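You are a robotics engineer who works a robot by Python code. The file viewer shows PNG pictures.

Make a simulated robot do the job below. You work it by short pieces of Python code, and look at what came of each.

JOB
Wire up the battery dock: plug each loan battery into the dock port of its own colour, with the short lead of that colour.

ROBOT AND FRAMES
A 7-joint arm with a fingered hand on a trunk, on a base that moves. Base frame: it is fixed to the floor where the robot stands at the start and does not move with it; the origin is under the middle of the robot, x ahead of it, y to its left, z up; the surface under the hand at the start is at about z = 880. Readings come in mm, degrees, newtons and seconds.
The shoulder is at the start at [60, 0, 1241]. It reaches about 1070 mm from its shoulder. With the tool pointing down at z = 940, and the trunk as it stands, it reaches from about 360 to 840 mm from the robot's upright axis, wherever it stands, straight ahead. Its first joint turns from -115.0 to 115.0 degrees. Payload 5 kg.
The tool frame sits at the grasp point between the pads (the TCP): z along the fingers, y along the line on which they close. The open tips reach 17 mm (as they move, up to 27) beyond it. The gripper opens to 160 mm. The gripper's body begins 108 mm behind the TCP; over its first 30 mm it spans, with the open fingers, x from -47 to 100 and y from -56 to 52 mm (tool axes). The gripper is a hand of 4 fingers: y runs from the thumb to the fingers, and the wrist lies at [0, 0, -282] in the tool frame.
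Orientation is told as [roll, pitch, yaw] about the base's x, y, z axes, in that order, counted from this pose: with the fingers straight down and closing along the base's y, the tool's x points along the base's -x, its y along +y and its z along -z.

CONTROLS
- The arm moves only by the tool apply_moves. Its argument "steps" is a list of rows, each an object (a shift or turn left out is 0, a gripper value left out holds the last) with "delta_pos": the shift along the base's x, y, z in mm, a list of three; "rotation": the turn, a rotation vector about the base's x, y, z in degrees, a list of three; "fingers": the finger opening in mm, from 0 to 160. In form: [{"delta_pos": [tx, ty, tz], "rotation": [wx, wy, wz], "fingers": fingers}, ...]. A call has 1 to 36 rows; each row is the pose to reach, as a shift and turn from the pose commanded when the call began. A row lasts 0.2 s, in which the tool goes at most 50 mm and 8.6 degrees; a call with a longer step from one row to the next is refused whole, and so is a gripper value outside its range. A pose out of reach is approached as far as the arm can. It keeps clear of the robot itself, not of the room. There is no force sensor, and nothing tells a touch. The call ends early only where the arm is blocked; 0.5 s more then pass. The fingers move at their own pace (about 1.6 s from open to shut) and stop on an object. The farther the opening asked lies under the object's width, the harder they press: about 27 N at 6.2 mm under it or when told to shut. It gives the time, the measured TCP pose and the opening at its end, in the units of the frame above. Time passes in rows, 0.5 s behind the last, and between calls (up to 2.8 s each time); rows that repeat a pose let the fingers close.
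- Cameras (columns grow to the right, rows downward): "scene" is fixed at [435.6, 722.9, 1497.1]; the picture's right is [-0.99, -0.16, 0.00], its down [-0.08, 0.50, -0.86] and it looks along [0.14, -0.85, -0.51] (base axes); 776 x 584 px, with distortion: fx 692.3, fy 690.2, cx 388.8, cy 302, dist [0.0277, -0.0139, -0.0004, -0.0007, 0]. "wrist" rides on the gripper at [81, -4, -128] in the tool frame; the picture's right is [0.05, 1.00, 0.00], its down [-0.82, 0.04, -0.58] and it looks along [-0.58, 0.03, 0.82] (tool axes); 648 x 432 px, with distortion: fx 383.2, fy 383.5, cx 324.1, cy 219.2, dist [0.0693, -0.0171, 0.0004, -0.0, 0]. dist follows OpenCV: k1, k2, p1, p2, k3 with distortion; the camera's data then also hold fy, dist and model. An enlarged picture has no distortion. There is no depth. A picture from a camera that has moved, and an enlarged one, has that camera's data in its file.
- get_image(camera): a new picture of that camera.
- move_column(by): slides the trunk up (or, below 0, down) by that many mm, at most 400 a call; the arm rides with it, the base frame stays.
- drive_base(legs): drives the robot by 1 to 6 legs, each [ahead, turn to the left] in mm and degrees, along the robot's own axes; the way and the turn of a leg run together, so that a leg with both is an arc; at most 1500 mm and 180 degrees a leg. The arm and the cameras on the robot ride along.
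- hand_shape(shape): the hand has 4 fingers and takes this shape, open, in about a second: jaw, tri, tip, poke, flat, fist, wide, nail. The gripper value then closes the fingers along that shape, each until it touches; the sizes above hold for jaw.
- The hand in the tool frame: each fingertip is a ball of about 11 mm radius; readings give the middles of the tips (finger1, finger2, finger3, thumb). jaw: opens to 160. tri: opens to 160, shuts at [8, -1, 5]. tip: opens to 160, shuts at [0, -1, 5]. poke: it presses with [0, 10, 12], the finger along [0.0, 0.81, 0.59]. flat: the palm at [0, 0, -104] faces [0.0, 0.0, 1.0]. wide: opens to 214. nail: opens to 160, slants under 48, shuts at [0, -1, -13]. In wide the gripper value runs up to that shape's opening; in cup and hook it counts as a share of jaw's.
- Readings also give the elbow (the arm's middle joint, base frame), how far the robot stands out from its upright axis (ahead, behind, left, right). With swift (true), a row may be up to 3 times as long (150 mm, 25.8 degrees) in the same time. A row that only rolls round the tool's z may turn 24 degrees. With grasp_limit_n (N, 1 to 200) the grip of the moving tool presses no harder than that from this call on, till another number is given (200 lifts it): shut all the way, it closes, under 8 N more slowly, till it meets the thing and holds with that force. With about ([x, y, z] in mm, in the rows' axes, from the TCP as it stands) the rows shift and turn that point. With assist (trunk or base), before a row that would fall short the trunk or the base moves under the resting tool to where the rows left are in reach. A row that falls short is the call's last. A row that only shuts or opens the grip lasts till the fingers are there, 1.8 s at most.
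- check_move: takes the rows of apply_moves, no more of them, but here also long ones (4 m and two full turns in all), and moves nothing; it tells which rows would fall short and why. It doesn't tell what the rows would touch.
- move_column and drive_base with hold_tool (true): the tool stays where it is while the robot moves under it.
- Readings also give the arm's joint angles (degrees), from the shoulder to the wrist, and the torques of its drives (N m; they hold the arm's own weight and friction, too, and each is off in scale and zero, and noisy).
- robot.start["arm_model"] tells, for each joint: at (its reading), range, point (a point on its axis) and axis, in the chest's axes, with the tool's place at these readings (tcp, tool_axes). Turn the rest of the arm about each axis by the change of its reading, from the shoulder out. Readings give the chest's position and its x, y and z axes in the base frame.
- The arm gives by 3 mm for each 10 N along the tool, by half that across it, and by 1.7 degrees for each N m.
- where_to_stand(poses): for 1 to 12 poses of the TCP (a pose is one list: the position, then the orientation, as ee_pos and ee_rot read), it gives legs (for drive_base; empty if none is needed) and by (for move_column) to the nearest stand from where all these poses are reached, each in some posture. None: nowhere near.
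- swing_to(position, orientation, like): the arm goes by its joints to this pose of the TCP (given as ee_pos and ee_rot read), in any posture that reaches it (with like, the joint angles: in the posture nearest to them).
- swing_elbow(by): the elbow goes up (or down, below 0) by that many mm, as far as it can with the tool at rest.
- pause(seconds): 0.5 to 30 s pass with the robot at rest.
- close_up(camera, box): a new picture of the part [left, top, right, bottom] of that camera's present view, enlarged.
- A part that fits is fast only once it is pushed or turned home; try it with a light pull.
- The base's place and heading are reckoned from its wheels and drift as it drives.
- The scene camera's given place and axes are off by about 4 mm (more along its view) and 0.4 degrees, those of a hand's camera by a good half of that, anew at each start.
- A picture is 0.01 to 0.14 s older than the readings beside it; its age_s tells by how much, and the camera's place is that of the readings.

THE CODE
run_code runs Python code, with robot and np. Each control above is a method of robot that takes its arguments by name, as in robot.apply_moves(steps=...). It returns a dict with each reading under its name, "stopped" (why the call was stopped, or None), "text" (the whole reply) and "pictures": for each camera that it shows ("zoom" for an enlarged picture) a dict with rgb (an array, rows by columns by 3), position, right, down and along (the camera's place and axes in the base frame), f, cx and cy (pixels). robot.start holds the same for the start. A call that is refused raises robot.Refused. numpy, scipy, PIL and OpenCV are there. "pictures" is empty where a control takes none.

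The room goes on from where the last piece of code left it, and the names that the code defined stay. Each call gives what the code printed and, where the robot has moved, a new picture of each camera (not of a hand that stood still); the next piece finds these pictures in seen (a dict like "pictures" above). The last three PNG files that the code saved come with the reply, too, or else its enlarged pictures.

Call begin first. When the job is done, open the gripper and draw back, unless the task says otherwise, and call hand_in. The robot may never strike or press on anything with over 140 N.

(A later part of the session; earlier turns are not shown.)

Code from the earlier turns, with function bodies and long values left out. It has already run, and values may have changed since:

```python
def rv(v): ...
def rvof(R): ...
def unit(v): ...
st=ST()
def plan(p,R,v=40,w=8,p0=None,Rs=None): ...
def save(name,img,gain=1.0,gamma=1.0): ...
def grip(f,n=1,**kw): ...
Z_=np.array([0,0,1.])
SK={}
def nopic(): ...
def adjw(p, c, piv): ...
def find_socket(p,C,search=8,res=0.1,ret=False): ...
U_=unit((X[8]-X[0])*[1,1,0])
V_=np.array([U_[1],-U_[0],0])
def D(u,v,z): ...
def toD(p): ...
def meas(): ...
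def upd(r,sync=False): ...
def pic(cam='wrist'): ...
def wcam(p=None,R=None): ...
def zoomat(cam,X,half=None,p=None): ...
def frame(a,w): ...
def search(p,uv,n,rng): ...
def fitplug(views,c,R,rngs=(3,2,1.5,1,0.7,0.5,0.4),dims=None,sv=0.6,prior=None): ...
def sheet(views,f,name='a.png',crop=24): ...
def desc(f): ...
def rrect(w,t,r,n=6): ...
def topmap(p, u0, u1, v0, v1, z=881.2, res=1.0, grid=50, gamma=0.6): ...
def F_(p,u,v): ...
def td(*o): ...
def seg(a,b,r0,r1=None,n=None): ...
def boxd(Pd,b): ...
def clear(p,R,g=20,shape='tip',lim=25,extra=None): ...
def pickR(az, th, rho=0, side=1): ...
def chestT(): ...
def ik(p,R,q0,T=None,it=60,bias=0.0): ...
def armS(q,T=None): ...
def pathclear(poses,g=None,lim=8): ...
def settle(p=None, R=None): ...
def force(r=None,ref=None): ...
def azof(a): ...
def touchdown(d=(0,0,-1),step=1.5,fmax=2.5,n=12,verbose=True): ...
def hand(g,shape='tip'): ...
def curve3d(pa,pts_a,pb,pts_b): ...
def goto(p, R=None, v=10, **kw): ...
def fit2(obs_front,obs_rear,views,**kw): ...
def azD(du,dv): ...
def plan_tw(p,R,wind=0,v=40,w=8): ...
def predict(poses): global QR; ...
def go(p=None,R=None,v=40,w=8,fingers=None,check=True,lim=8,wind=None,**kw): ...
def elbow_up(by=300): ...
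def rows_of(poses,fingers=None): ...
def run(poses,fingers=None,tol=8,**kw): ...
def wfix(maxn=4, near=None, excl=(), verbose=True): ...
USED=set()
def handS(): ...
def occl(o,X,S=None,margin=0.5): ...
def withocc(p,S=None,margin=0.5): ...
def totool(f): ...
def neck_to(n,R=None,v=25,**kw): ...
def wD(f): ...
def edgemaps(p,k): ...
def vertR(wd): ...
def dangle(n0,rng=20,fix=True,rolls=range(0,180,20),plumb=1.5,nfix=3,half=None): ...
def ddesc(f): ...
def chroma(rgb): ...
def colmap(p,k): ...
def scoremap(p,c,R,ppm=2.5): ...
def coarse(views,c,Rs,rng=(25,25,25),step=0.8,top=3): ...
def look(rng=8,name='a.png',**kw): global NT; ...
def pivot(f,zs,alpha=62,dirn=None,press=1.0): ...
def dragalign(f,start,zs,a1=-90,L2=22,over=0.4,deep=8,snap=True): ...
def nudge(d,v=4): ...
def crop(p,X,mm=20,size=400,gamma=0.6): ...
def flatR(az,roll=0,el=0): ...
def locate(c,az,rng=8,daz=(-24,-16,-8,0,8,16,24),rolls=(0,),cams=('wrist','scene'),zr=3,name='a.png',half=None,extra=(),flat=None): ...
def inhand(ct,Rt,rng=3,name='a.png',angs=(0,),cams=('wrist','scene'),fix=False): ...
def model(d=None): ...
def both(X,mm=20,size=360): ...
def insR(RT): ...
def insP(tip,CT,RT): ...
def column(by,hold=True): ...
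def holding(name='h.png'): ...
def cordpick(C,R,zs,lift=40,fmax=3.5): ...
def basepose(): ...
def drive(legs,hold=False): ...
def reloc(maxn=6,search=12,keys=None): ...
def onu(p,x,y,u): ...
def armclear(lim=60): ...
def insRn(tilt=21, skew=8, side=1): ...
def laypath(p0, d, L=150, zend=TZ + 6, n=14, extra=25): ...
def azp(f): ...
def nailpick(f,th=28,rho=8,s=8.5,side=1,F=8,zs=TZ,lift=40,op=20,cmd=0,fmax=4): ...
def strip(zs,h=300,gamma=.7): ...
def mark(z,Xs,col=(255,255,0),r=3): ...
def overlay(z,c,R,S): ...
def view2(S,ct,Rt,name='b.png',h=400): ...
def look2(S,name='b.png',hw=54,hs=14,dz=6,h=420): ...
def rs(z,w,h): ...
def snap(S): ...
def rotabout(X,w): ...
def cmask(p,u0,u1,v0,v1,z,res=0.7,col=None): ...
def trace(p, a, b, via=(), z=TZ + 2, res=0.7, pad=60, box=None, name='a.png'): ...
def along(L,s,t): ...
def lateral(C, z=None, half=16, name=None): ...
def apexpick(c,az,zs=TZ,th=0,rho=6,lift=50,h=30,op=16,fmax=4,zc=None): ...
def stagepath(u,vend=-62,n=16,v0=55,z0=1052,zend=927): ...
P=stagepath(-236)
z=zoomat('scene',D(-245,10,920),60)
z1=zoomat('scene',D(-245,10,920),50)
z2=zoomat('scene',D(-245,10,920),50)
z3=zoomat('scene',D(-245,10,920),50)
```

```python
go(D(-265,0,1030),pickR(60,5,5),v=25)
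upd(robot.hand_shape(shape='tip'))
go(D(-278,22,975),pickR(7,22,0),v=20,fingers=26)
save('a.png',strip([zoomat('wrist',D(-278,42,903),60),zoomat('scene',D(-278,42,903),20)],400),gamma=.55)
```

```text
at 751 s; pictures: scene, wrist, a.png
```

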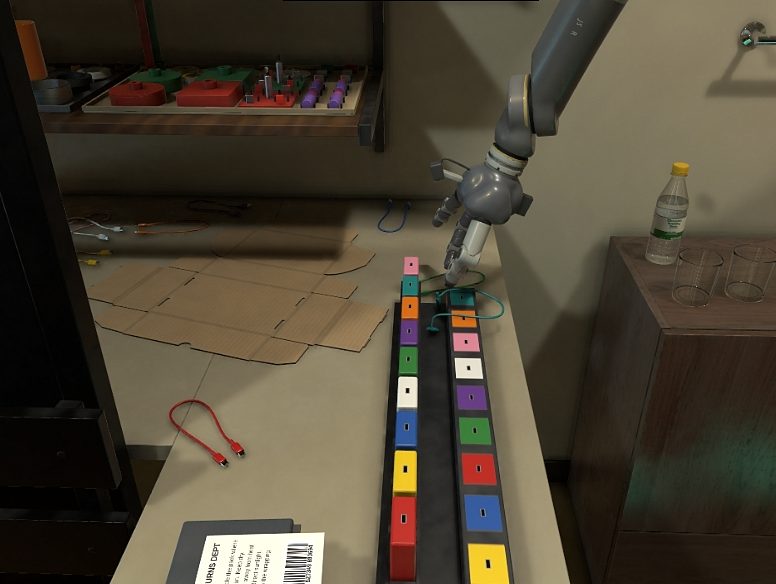

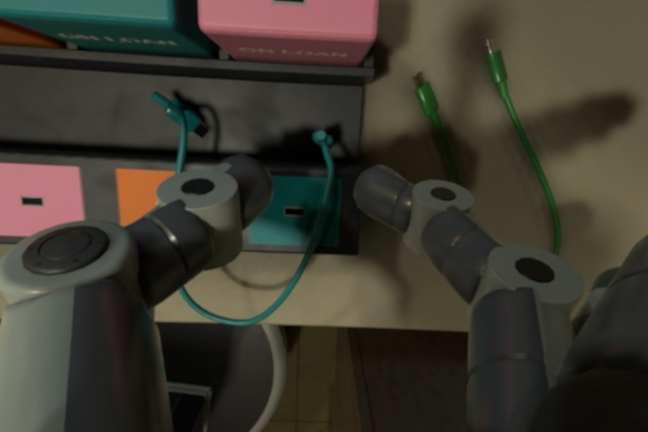

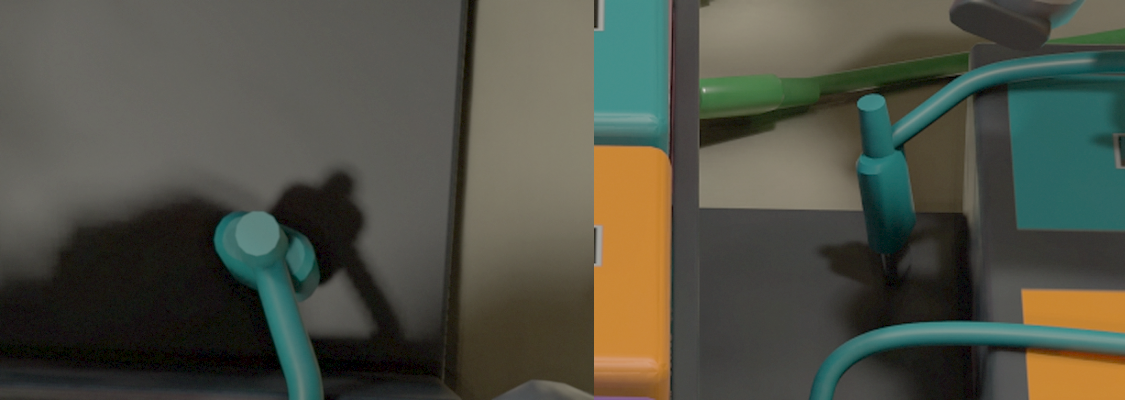

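```python
def findplug(c,a,w,rng=6,drolls=(-20,0,20),tilts=(0,),cams=('wrist','scene'),name='a.png',half=None,extra=(),fix=False,prior=None,top=4):
    R0=frame(unit(a),unit(w)); V=[zoomat(cam,c-7*R0[:,2],half if cam=='wrist' else None) for cam in cams]
    if fix and cams[0]=='wrist':
        x,n=wfix(3,verbose=False)
        if n: V[0]=adjw(V[0],x,meas()[0]); V[0]['sv']=0.25; st.fix=x[:3]
    V=[withocc(p) for p in V]+list(extra)
    Rs=[R0@rv([tx,ty,0])@rv([0,0,r]) for r in drolls for tx in tilts for ty in tilts]
    rng=(rng,)*3 if np.isscalar(rng) else rng
    cs=coarse(V,c,Rs,rng,step=0.7,top=top)
    res=sorted([fitplug(V,cc,R,rngs=(1.5,1,.7,.5,.4),prior=prior) for s,cc,R in cs],key=lambda f:-f['score']); f=res[0]
    dd=lambda x: np.array([x@U_,x@V_,x[2]])
    print('plug c',toD(f['c']),'a',dd(f['R'][:,2]),'w',dd(f['R'][:,0]),'score %.2f'%f['score'],'offs',f['offs'][0])
    if name: sheet(V,f,name)
    st.f=f; st.V=V; return f
f=findplug(D(-282,41,896),-Z_-0.1*V_-0.1*U_,U_+0.45*V_,rng=7,drolls=(-10,10),tilts=(-8,0,8),fix=True)
```

```text
plug c [-278.76   35.94  896.67] a [-0.1  -0.16 -0.98] w [ 0.95  0.27 -0.14] score 0.68 offs [ 0.05  0.03 -0.01]
at 751 s; pictures: a.png
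```

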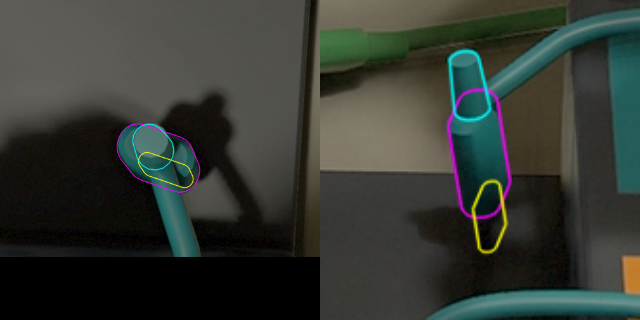

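```python
L,s=trace(pic('wrist'),(-283,28),(-272,-30),z=923.2,pad=25,res=0.3,name=None); c,d=along(L,s,18); print(c,d,azD(*(-d)))
go(st.p+Z_*15,v=20,check=False)
apexpick(c,azD(*(-d)),zs=921.2,rho=4,lift=13,h=25,th=0)
go(st.p+10*V_+2*U_,v=4,check=False); 
z1=zoomat('scene',D(-270,30,915),30)
go(st.p-Z_*11,v=3,check=False); grip(20,2); go(st.p+Z_*45,v=12,check=False)
z2=zoomat('scene',D(-270,30,915),30)
save('a.png',strip([z1,z2],400),gamma=.6)
```

```text
[-275.8    11.01] [ 0.22 -0.97] -5.900481837251047
lateral [[2.0, 1.0], [0.0, 1.0], [0.0, 1.0]]
touch True [0.05 1.16 0.51]
0.0 [[29.8, 119.1, -10.4], [-0.1, 6.8, -9.1], [-29.7, 119.9, -10.8], [-0.2, -12.1, -13.4]]
cord above tips 1.0
at 769 s; pictures: scene, wrist, l.png, h.png, a.png
```

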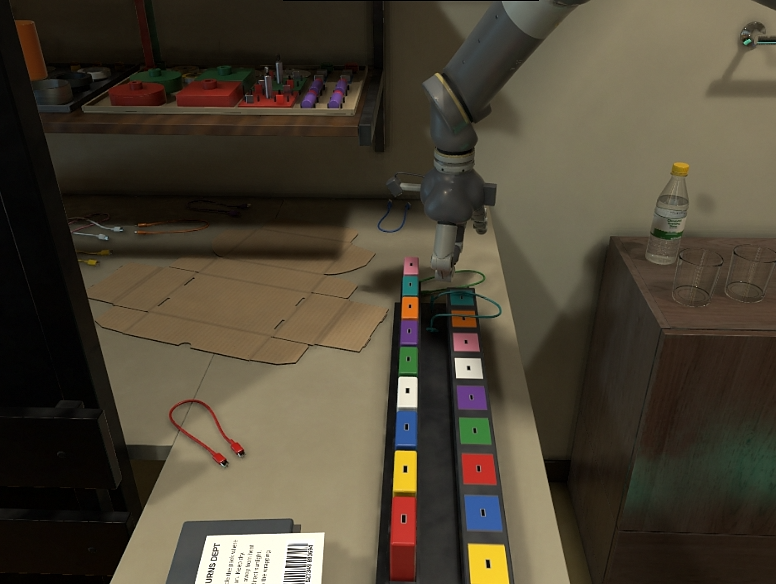

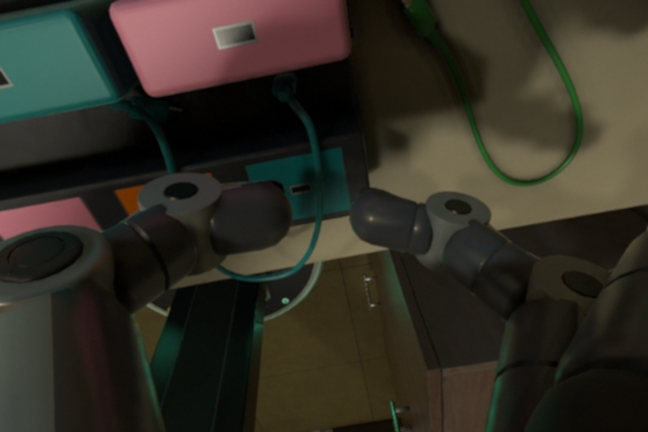

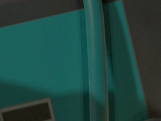

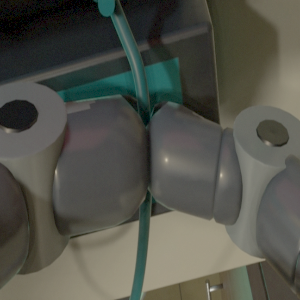

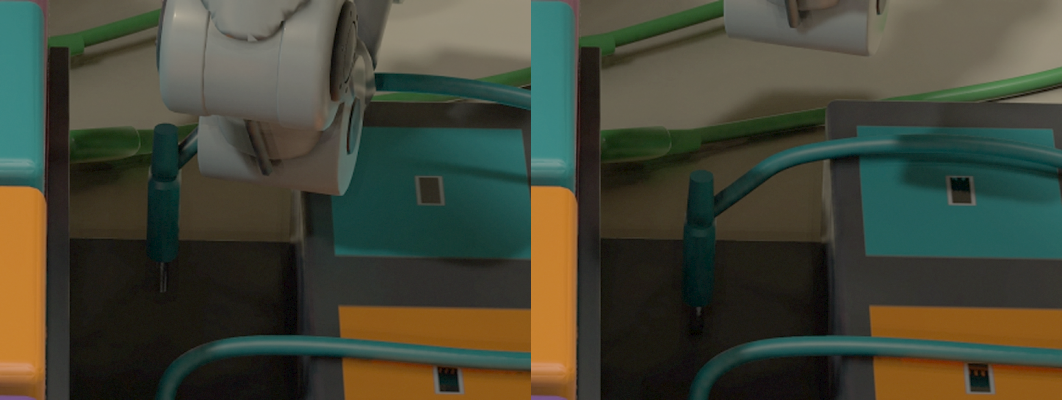

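```python
go(st.p+Z_*25-V_*10,v=20,check=False)
upd(robot.hand_shape(shape='tip'))
go(D(-270,30,975),pickR(7,24,0),v=20,fingers=24)
f=findplug(D(-270,50,896),-Z_,U_,rng=7,drolls=(-20,0,20),tilts=(-6,0,6),fix=True)
```

```text
plug c [-267.41   48.5   895.89] a [-0.04  0.01 -1.  ] w [ 1.    0.07 -0.04] score 0.68 offs [ 0.01  0.06 -0.09]
at 774 s; pictures: scene, wrist, a.png
```

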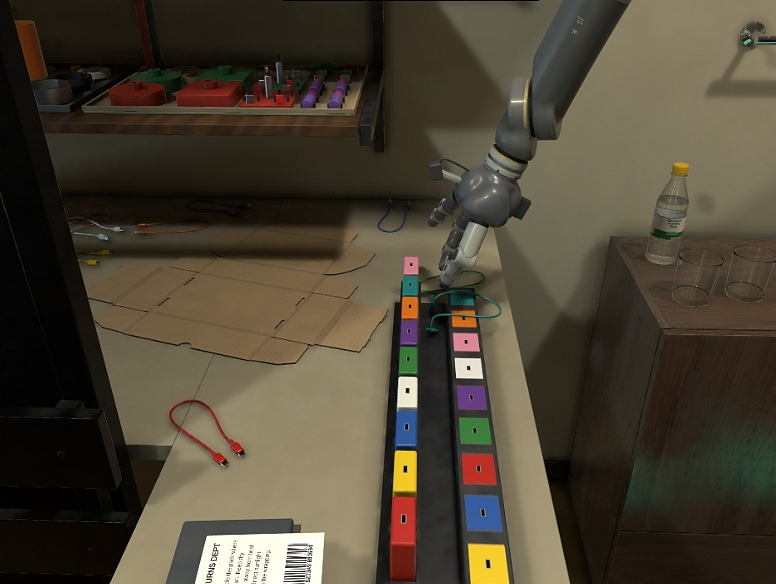

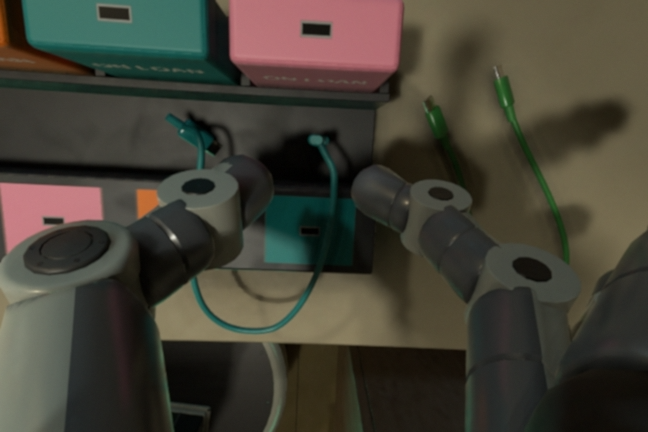

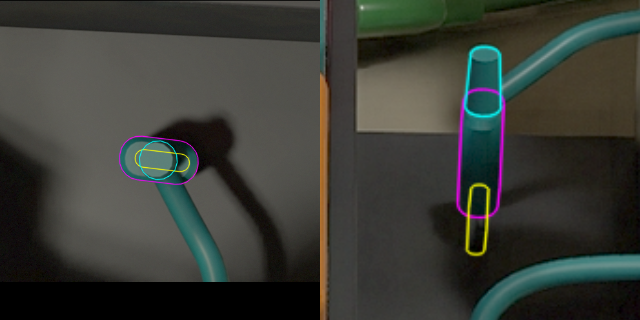

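```python
PIN=np.array([0,-1,5.])
def settle(p,R=None,n=3,tol=0.7):
    for i in range(n):
        e=np.array(p)-meas()[0]
        if np.linalg.norm(e)<tol and i: break
        run(plan(st.p+e*(1 if i==0 else 0.8),st.R if R is None else R,v=6)+[])
    return np.array(p)-meas()[0]
R=pickR(3,0,0); G=f['c']-12*f['R'][:,2]; p=G-R@PIN
print(clear(p,R,24,'tip',10), st.fix)
go(p+Z_*35,R,v=15,check=False); goto(p+Z_*8,R,v=8,check=False); print(settle(p))
save('a.png',strip([zoomat('wrist',G,70),zoomat('scene',G,24)],400),gamma=.55)
```

```text
[(2.3, 'thumb', 'rack'), (2.9, 'thumb', 'bats'), (5.4, 'finger', 'dock'), (8.6, 'finger', 'tray'), (8.9, 'finger', 'rack'), (8.9, 'thumb', 'tray'), (9.0, 'thumb', 'dock')] [-0.12 -1.47  1.08]
[-1.26 -1.18 -0.72]
at 778 s; pictures: scene, wrist, a.png
```

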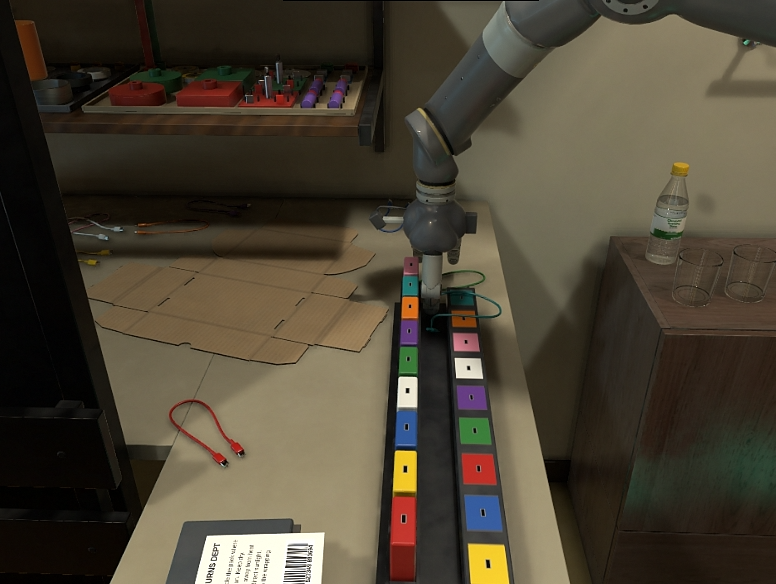

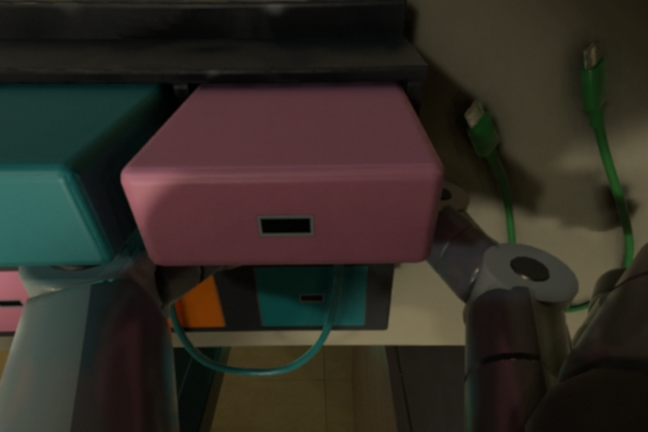

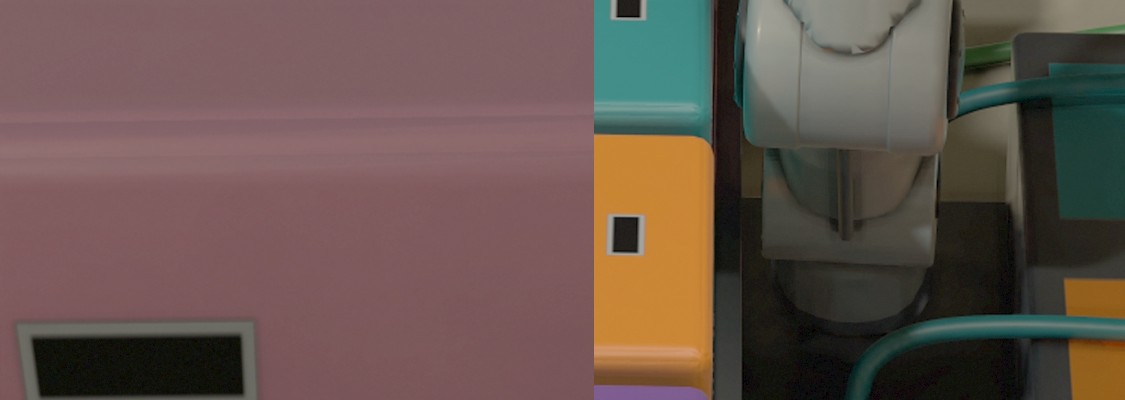

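```python
print(settle(p,n=2,tol=0.5))
r=grip(0,2,grasp_limit_n=7); print(r['finger_gap'],r['fingertips'])
pm,Rm=meas(); ct=Rm.T@(f['c']-pm); Rt=Rm.T@f['R']
run(plan(st.p+Z_*45,st.R,v=8)); go(D(-250,10,1010),v=12)
print(st.last['finger_gap'],ct,Rt[:,2])
ct,Rt=inhand(ct,Rt,rng=3,angs=(-15,0,15))
```

```text
[ 0.34  1.22 -1.32]
7.6 [[30.2, 106.1, -2.1], [-0.1, 12.5, 6.6], [-30.3, 108.1, -2.5], [-0.3, -16.8, 4.0]]
7.6 [ 0.95 -1.48 17.12] [0.01 0.05 1.  ]
in hand c [ 1.66 -0.89 17.49] a [ 0.01 -0.08  1.  ] from z 0.8 skew -4.3 w [0.02 1.   0.08] score 0.74 offs [ 0.1  -0.1   0.21]
at 784 s; pictures: scene, wrist, a.png
```

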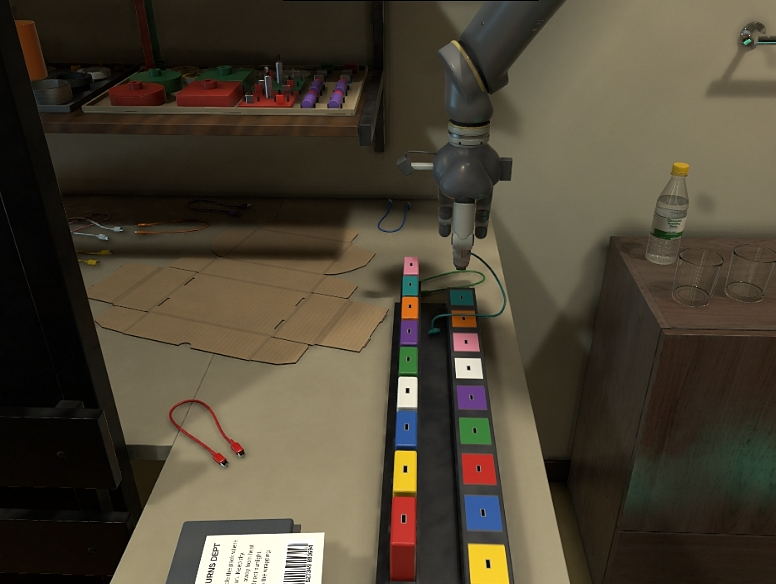

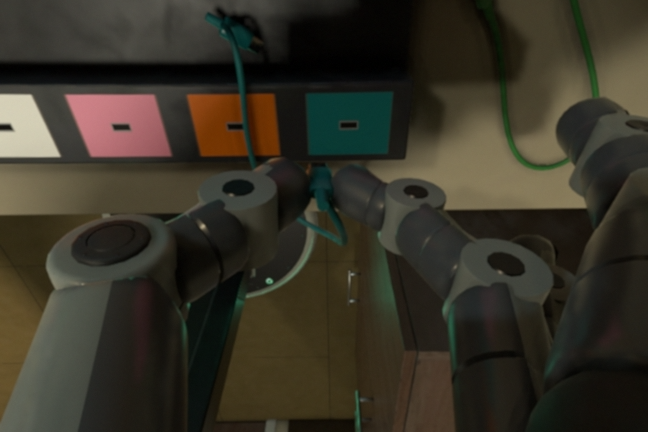

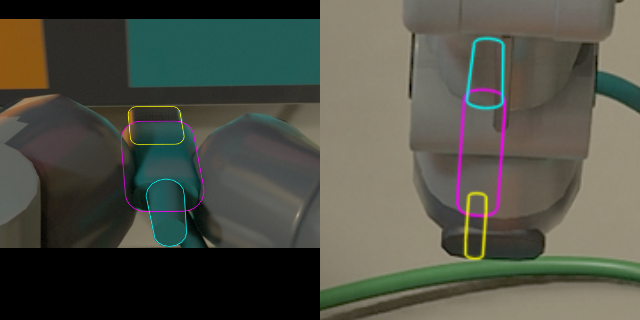

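```python
def insPose(tip,ct,Rt,Rnear=None):
    Rnear=st.R if Rnear is None else Rnear
    Rs=[frame([0,0,-1.],s*U_)@Rt.T for s in (1,-1)]; R=min(Rs,key=lambda R: np.linalg.norm(rvof(R@Rnear.T)))
    return tip-R@(ct+7.2*Rt[:,2]),R
R0=st.R.copy()
go(D(-250,0,1000),pickR(75,0,0),v=10,w=8)
ct2,Rt2=inhand(ct,Rt,rng=2.5,angs=(-8,0,8),fix=True)
```

```text
Traceback (most recent call last):
  File "code134", line 6, in <module>
    go(D(-250,0,1000),pickR(75,0,0),v=10,w=8)
    ~~^^^^^^^^^^^^^^^^^^^^^^^^^^^^^^^^^^^^^^^
  File "code47", line 25, in go
    if wc: raise RuntimeError(f'path not clear: {wc}')
           ^^^^^^^^^^^^^^^^^^^^^^^^^^^^^^^^^^^^^^^^^^^
RuntimeError: path not clear: {('outer', 'bats'): 3.8}
at 784 s; pictures: none, as the robot has not moved
```

```python
go(D(-250,0,1022),pickR(75,0,0),v=10,w=8)
ct2,Rt2=inhand(ct,Rt,rng=2.5,angs=(-8,0,8),fix=True)
```

```text
!! stopped None err 4.904178079769887 177.0118126240829
clock: 786.7
ee_pos: [476.4, -261.2, 1020.7]
ee_rot: [-0.1, 0.1, -105.0]
finger_gap: 7.6
shape: tip
fingertips: [[29.9, 93.4, 3.4], [-0.1, 12.5, 6.6], [-30.4, 93.5, 5.1], [-0.3, -16.8, 4.0]]
joint angles: [12.8, 48.1, -18.9, 93.8, 8.6, 48.7, -39.5]
joint torques: [-0.12, -26.47, -4.23, -8.52, 0.27, 0.14, 0.06]
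elbow: [252.5, -78.8, 1569.3]
joints allow a turn about the tool's z of: [270.0, -170.0]
trunk travel left (down, up): [-950.0, 40.0]
robot x, y, heading: [-112.2, 0.4, 0.1]
stands out: [700.0, 302.0, 345.0, 345.0]
chest position: [-111.4, 0.1, 1342.0]
chest axes: [[1.0, 0.0038, -0.0002], [-0.0038, 1.0, 0.0001], [0.0002, -0.0001, 1.0]]
Traceback (most recent call last):
  File "code135", line 1, in <module>
    go(D(-250,0,1022),pickR(75,0,0),v=10,w=8)
    ~~^^^^^^^^^^^^^^^^^^^^^^^^^^^^^^^^^^^^^^^
  File "code47", line 29, in go
    return run(P,fingers,**kw)
  File "code49", line 27, in run
    upd(r,True); raise RuntimeError('move fell short')
                 ^^^^^^^^^^^^^^^^^^^^^^^^^^^^^^^^^^^^^
RuntimeError: move fell short
at 787 s; pictures: scene, wrist
```

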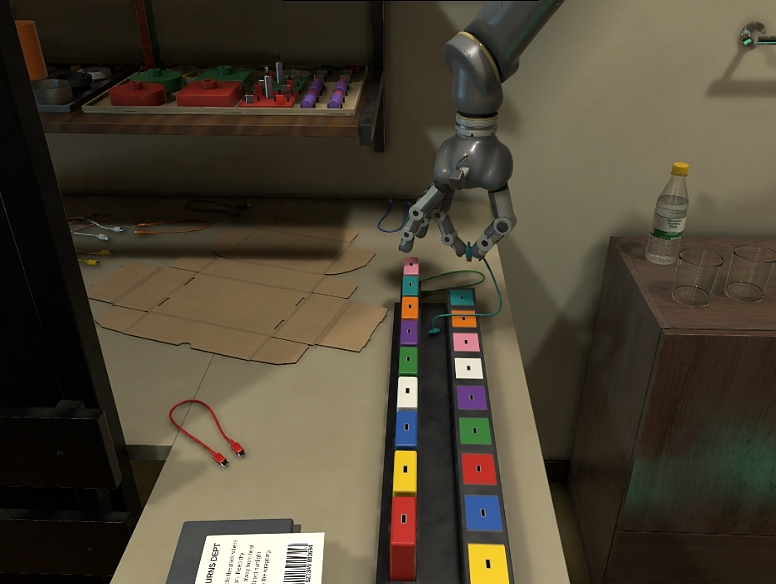

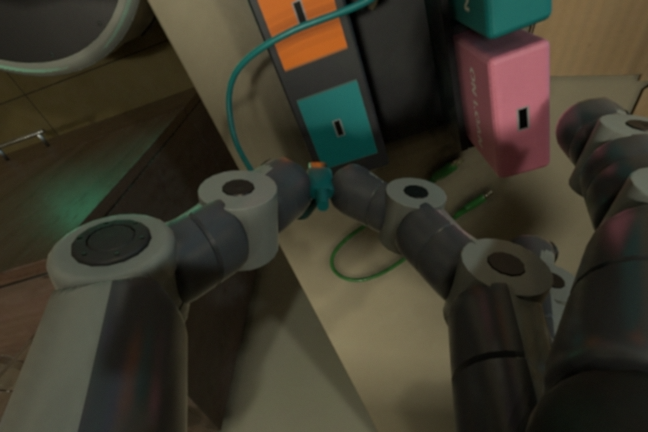

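```python
R0=np.diag([-1.,1,-1])
import types
gl=set()
for k,v in list(globals().items()):
    if isinstance(v,types.FunctionType) and v.__code__.co_filename.startswith('code'):
        def names(co):
            out=set(co.co_names)
            for c_ in co.co_consts:
                if isinstance(c_,types.CodeType): out|=names(c_)
            return out
        gl|={n for n in names(v.__code__) if n in globals() and not isinstance(globals()[n],(types.FunctionType,types.ModuleType))}
print(sorted(gl))
st.p,st.R=D(-250,0,1022),pickR(75,0,0); print(meas()[0]-st.p,rvof(meas()[1]@st.R.T))
ct2,Rt2=inhand(ct,Rt,rng=2.5,angs=(-8,0,8),fix=True)
```

```text
['AM', 'AP', 'AX', 'BOX', 'CS', 'CW', 'DIM', 'DM', 'HE_M', 'HE_p', 'NT', 'O_', 'QR', 'R', 'R0', 'REF', 'Rot', 'SC', 'SK', 'T', 'USED', 'U_', 'V', 'VM', 'V_', 'WI', 'YAW', 'Z_', 'coo_matrix', 'dijkstra', 'f', 'p', 'qa', 'robot', 'st', 'x', 'z1', 'z2']
[-4.69  0.62 -1.3 ] [ 0.12  0.07 -0.01]
in hand c [ 0.49 -1.21 15.43] a [-0.01 -0.07  1.  ] from z -0.5 skew -4.1 w [-0.    1.    0.07] score 0.58 offs [0.14 0.01 0.  ]
at 787 s; pictures: a.png
```

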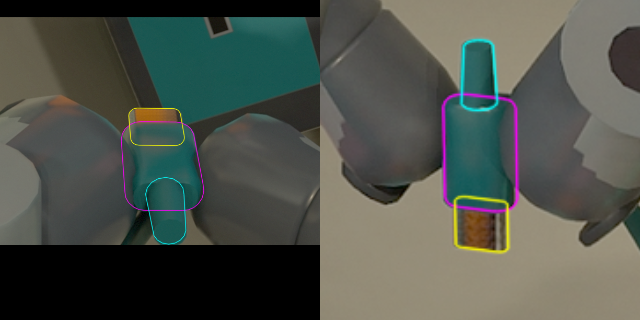

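```python
ct,Rt=ct2,Rt2
def tiperr(key,ct,Rt,n=4):
    x,k=wfix(n,verbose=False); pm,Rm=meas(); tip=pm+x[:3]+Rm@(ct+7.2*Rt[:,2]); e=tip-SK[key]; st.fix=x[:3]
    return e,k
def dd(x): return np.array([x@U_,x@V_,x[2]])
def align(key,ct,Rt,h,n=4,tol=0.3,verbose=True):
    for i in range(n):
        e,k=tiperr(key,ct,Rt); e=e-Z_*h
        if verbose: print('  align',dd(e),k)
        if np.linalg.norm(e[:2])<tol and abs(e[2])<1.2: return True
        run(plan(st.p-e,st.R,v=5)+[(st.p-e,st.R)])
    return False
p,R=insPose(SK['Pteal']+Z_*12,ct,Rt,pickR(7,0,0))
go(p+Z_*60,R,v=12,w=8); go(p+Z_*5,R,v=10,check=False)
print(clear(p-Z_*19,R,8,'tip',8))
align('Pteal',ct,Rt,10)
zs=view2(SK['Pteal'],ct,Rt)
```

```text
[(-1.5, 'thumb', 'dock'), (0.4, 'finger', 'dock')]
  align [ 1.34 -4.1   3.49] 2
  align [ 1.61 -1.6   0.64] 2
  align [-2.49  1.21  0.82] 1
  align [ 0.48 -0.81 -1.08] 2
tip-S (u,v,z) [ 0.42  2.35 11.03]
at 793 s; pictures: scene, wrist, b.png
```

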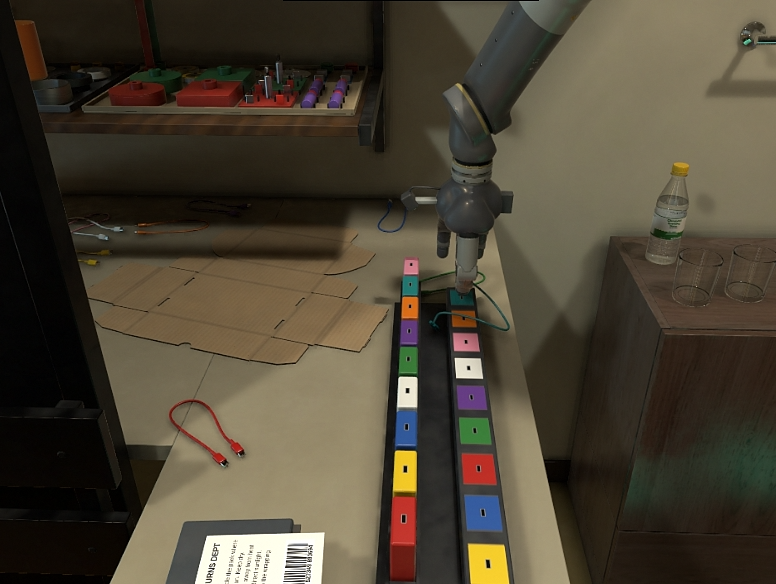

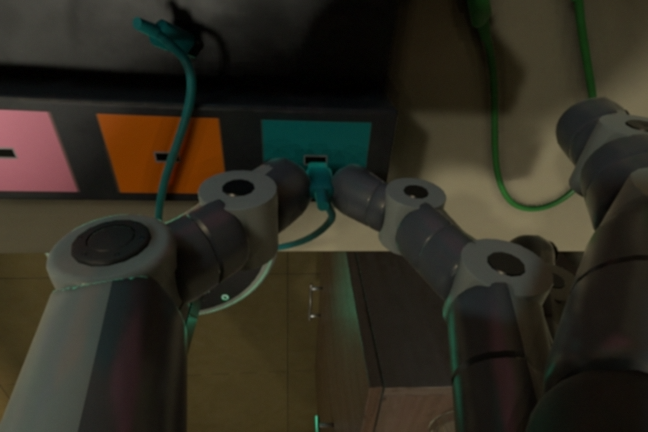

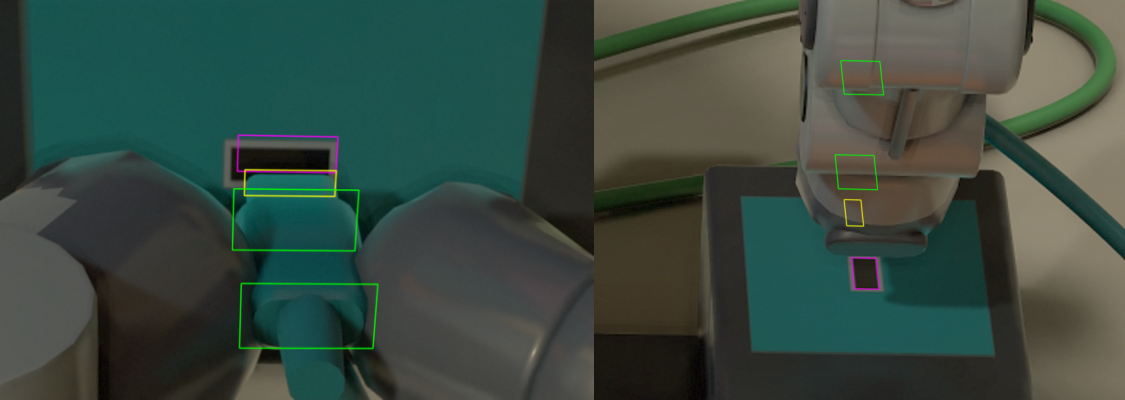

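```python
go(st.p+Z_*8,v=5,check=False); pA=st.p.copy(); CamA=wcam()
def sockpix(key):
    z=zoomat('wrist',SK[key]); uv,s,Xs=find_socket(z,SK[key],5)
    d=z['right']*(uv[0]-z['cx'])/z['f']+z['down']*(uv[1]-z['cy'])/z['f']+z['along']; return meas()[1].T@d/np.linalg.norm(d),s
def camshift(key,Rref):
    dcam,s=sockpix(key); d=Rref@dcam; h=CamA['position'][2]-SK[key][2]; return SK[key]-d*h/(-d[2])-CamA['position']
Rref=meas()[1]; pm0=meas()[0]
for ax,nm in ((U_,'u'),(V_,'v')):
    for k in [0,.5,1,1.5,2,2.5,3,2.5,2,1.5,1,.5,0,-.5,-1,0]:
        run([(pA+ax*k,st.R)]); print(nm,k,'cam',dd(camshift('Pteal',Rref))[:2].round(2),'read',dd(meas()[0]-pm0).round(1),rvof(meas()[1]@Rref.T).round(2))
nopic()
```

```text
u 0 cam [-1.09  2.48] read [0.4 2.6 2.2] [0. 0. 0.]
u 0.5 cam [0.1  2.56] read [1.2 2.  1.6] [ 0.  -0.   0.1]
u 1 cam [0.08 1.57] read [1.6 0.4 0.5] [0. 0. 0.]
u 1.5 cam [0.01 1.61] read [1.6 0.5 0.5] [0. 0. 0.]
u 2 cam [0.99 2.05] read [1.6 1.6 1. ] [ 0.  -0.   0.1]
u 2.5 cam [1.01 2.09] read [1.6 1.6 1. ] [ 0.  -0.   0.1]
u 3 cam [1.14 2.03] read [1.6 1.6 1. ] [0. 0. 0.]
u 2.5 cam [0.76 1.45] read [2.9 1.6 2.2] [0. 0. 0.]
u 2 cam [-0.06  2.52] read [1.7 3.1 2.1] [ 0.  -0.   0.1]
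u 1.5 cam [-0.03  2.25] read [1.7 2.9 2.1] [0. 0. 0.]
u 1 cam [-0.95  2.96] read [0.7 3.3 1.3] [0. 0. 0.]
u 0.5 cam [-1.17  2.19] read [-0.5  0.7  1.7] [0. 0. 0.]
u 0 cam [-1.14  2.28] read [-0.5  0.8  1.7] [0. 0. 0.]
u -0.5 cam [-2.18  2.38] read [-1.1  1.3  2.1] [0. 0. 0.]
u -1 cam [-2.81  2.43] read [-2.   1.7  1.2] [0. 0. 0.]
u 0 cam [-2.23  2.82] read [0.4 1.6 1.3] [0. 0. 0.]
v 0 cam [-2.18  2.84] read [0.5 1.6 1.3] [0. 0. 0.]
v 0.5 cam [-0.82  2.96] read [0.8 1.2 0.9] [0. 0. 0.]
v 1 cam [-1.06  4.35] read [-0.7  2.4  0.2] [ 0.  -0.   0.1]
v 1.5 cam [-1.11  4.23] read [-0.7  2.3  0.2] [ 0.  -0.   0.1]
v 2 cam [-0.97  4.19] read [-0.7  2.3  0.2] [0. 0. 0.]
v 2.5 cam [-0.96  4.2 ] read [-0.7  2.3  0.2] [0. 0. 0.]
v 3 cam [-1.19  4.64] read [0.6 3.8 1.4] [ 0.  -0.   0.1]
v 2.5 cam [-1.11  3.85] read [1.6 3.8 1.7] [0. 0. 0.]
v 2 cam [-1.1   3.92] read [1.6 3.8 1.7] [0. 0. 0.]
v 1.5 cam [-0.85  4.55] read [ 1.4  3.8 -0.5] [0. 0. 0.]
v 1 cam [-1.38  3.5 ] read [-0.1  2.9  1.7] [0. 0. 0.]
v 0.5 cam [-2.19  2.44] read [-1.7  1.5  0.1] [0. 0. 0.]
v 0 cam [-1.08  1.25] read [1.6 0.8 0.7] [0. 0. 0.]
v -0.5 cam [-1.16  1.41] read [1.6 1.  0.7] [0. 0. 0.]
v -1 cam [-1.18  1.43] read [1.5 1.  0.7] [0. 0. 0.]
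v 0 cam [-1.18  1.42] read [1.5 1.  0.7] [0. 0. 0.]
at 807 s; pictures: scene, wrist, n.png
```

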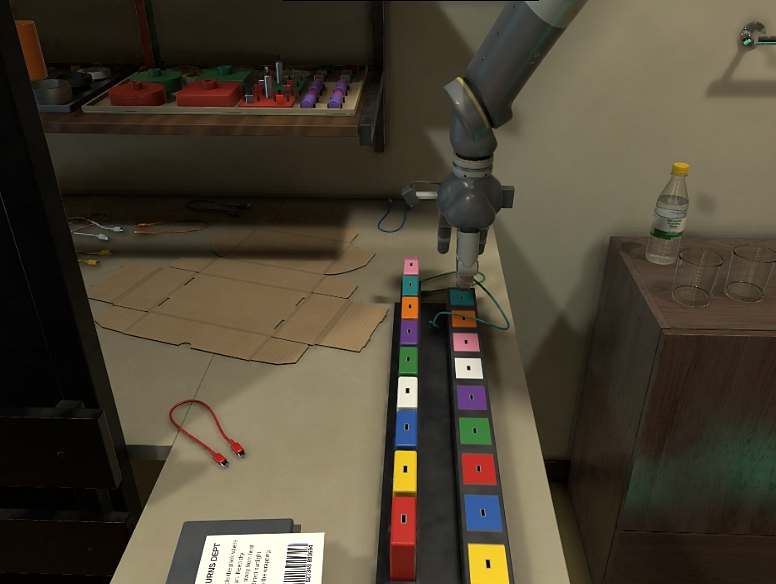

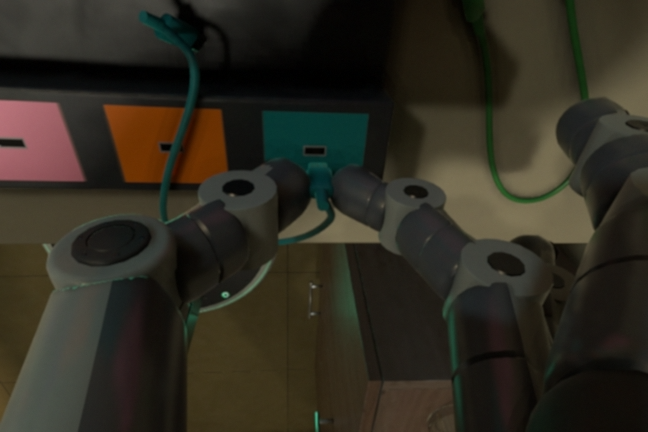

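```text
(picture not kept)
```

```python
r=grip(0,1,grasp_limit_n=14); print(r['finger_gap'])
align('Pteal',ct,Rt,7,n=5,tol=0.6)
ref=st.last; ims=[]
def snapw(S): return rs(zoomat('wrist',S,40),324,216)
for i in range(9):
    run([(st.p-1.3*Z_,st.R)]); F=force(ref=ref); e,k=tiperr('Pteal',ct,Rt); print(i,dd(e),k,F)
    if i>=3: ims.append(snapw(SK['Pteal']))
    if F[2]>6: break
save('b.png',np.hstack(ims[-3:]),gamma=.55)
```

```text
7.5
  align [ 0.82  0.21 12.08] 3
  align [-0.42  1.56  0.26] 1
  align [ 0.55 -0.13 -0.16] 1
0 [1.28 1.16 4.85] 1 [0.03 0.45 0.75]
1 [-0.59 -0.23  3.34] 1 [-0.1   0.36  0.76]
2 [-1.36 -1.19  3.96] 1 [-0.65  0.7   0.97]
3 [0.14 0.71 1.42] 1 [-0.43  0.63  0.54]
4 [ 1.65 -0.01  0.23] 1 [-0.99  0.54  2.72]
5 [ 1.46  0.76 -1.2 ] 1 [-0.53  0.57  3.45]
6 [ 1.65  0.85 -1.51] 1 [-0.56  0.58  4.89]
7 [ 1.95 -0.07 -1.3 ] 1 [-0.93  1.59  6.75]
at 813 s; pictures: scene, wrist, b.png
```

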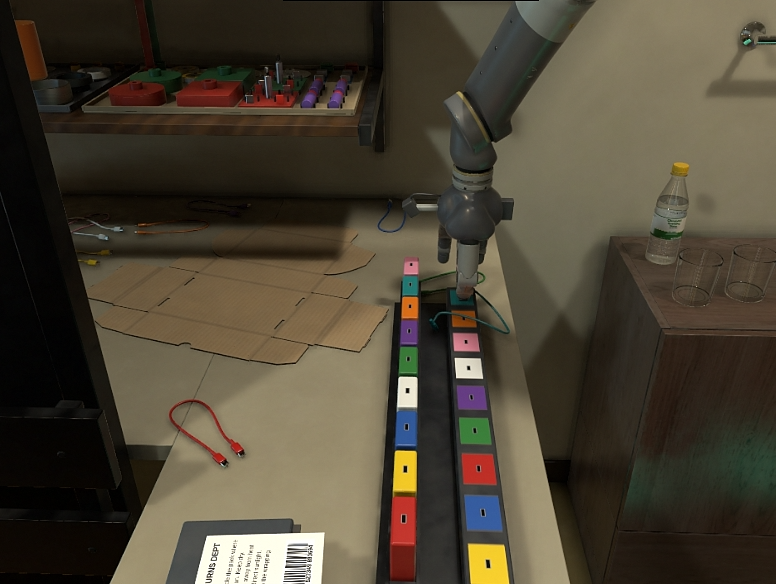

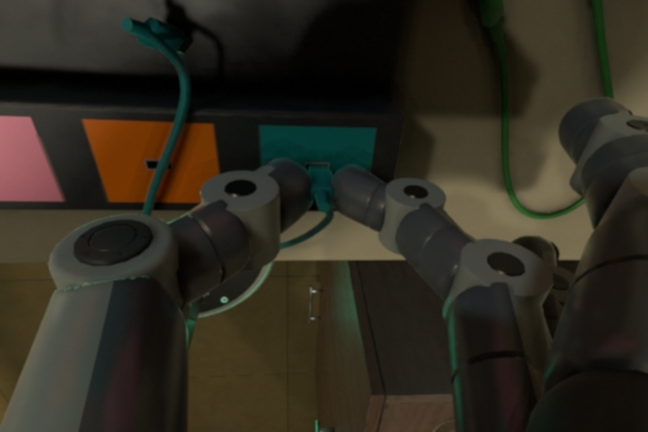

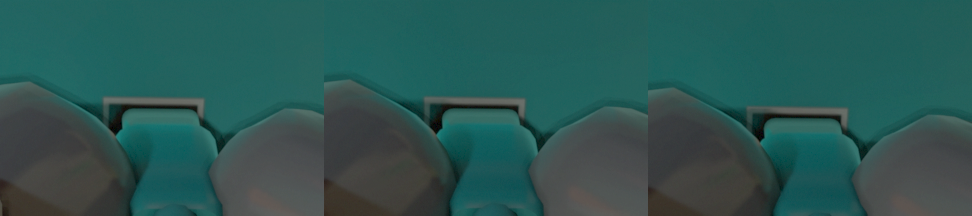

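```python
r=grip(0,1,grasp_limit_n=25); print(r['finger_gap'],r['fingertips'])
ims=[snapw(SK['Pteal'])]
for i in range(6):
    run([(st.p-1.3*Z_+(0.6*U_ if i==0 else 0),st.R)]); F=force(ref=ref); print(i,toD(meas()[0]),F,st.last['finger_gap'])
    ims.append(snapw(SK['Pteal']))
    if F[2]>18: break
ims=ims[-6:]+[ims[-1]*0]*(6-len(ims[-6:]))
save('b.png',np.vstack([np.hstack(ims[:3]),np.hstack(ims[3:])]),gamma=.55)
```

```text
8.4 [[29.7, 96.1, 4.4], [0.0, 12.6, 5.9], [-29.9, 94.6, 3.8], [0.0, -15.4, 3.2]]
0 [-263.41   -0.55  941.5 ] [-0.96  1.99 10.35] 8.5
1 [-263.15   -0.21  941.3 ] [-1.19  1.31  9.97] 8.5
2 [-263.57    0.75  939.2 ] [-1.14  1.47  8.93] 8.6
3 [-263.42    0.36  939.1 ] [-0.9   0.18  8.54] 8.6
4 [-263.34    0.47  938.8 ] [-2.26  1.73 14.83] 8.9
5 [-263.65    0.53  939.  ] [ 0.41  0.72 12.8 ] 9.0
at 817 s; pictures: scene, wrist, b.png
```

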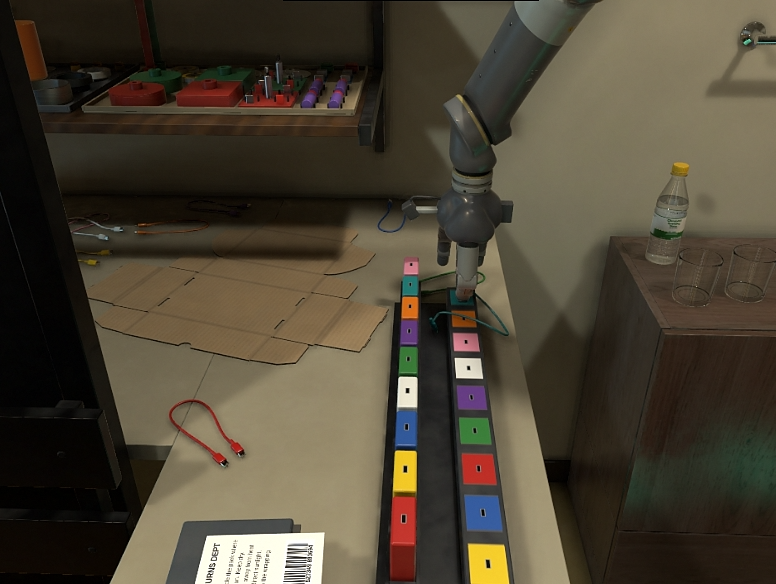

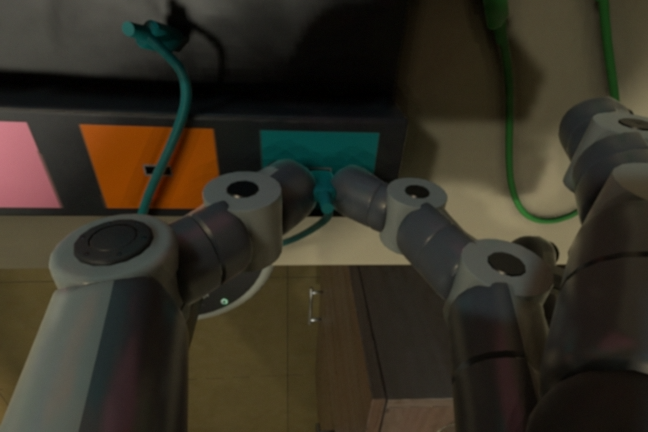

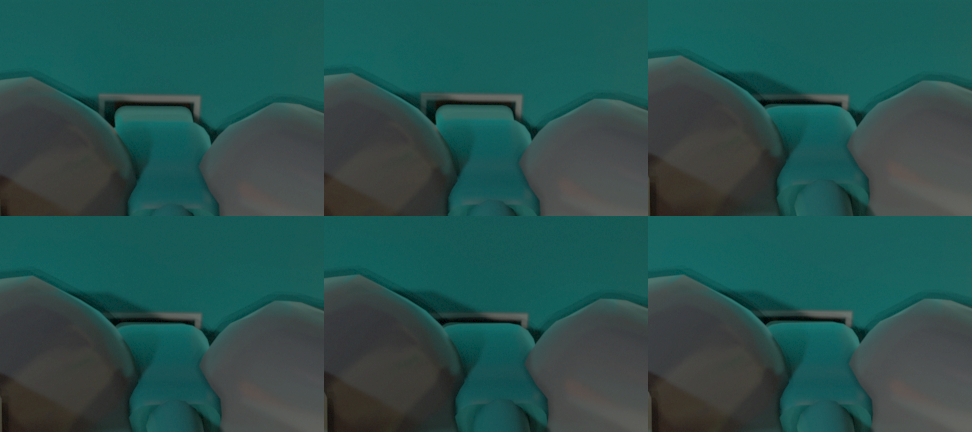

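```python
run([(st.p+5*Z_,st.R)]); print(force(ref=ref))
grip(24,2); go(st.p+Z_*45,v=15,check=False)
look2(SK['Pteal'],hs=12,dz=10)
```

```text
[-1.14  0.69  6.23]
at 820 s; pictures: scene, wrist, b.png
```

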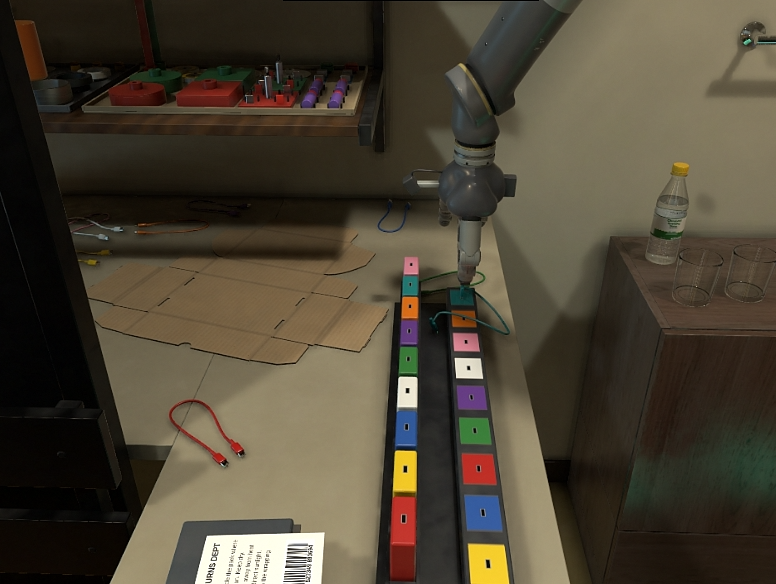

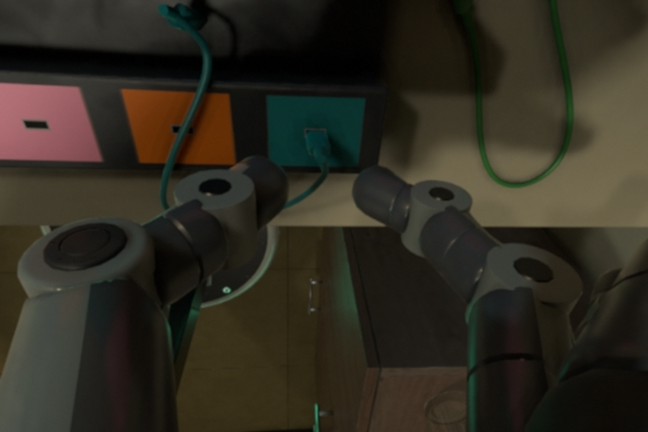

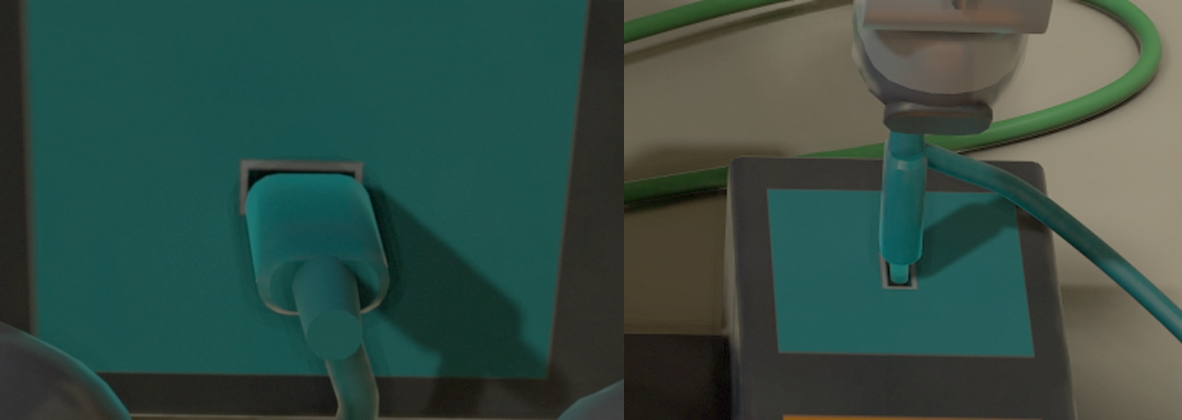

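```python
def depth(key,name='a.png',cams=('wrist','scene')):
    S=SK[key]; R=frame([0,0,-1.],U_)
    pr=lambda cc,RR: np.r_[(cc-S)[:2]/0.3,np.degrees(RR[:2,2])/2]
    f=findplug(S+Z_*2.5,-Z_,U_,rng=(0.7,0.7,4.2),drolls=(0,),cams=cams,name=name,prior=pr,fix=True,top=1)
    print(key,'shell showing %.1f'%(f['c'][2]-S[2])); return f['c'][2]-S[2]
USED.add('Pteal') if isinstance(USED,set) else USED.append('Pteal')
go(st.p+Z_*12,v=10,check=False)
h=depth('Pteal')
```

```text
plug c [-264.17    0.21  925.17] a [ 0.03  0.01 -1.  ] w [1.   0.08 0.03] score 0.44 offs [ 0.26 -0.17  0.16]
Pteal shell showing 4.0
at 821 s; pictures: scene, wrist, a.png
```

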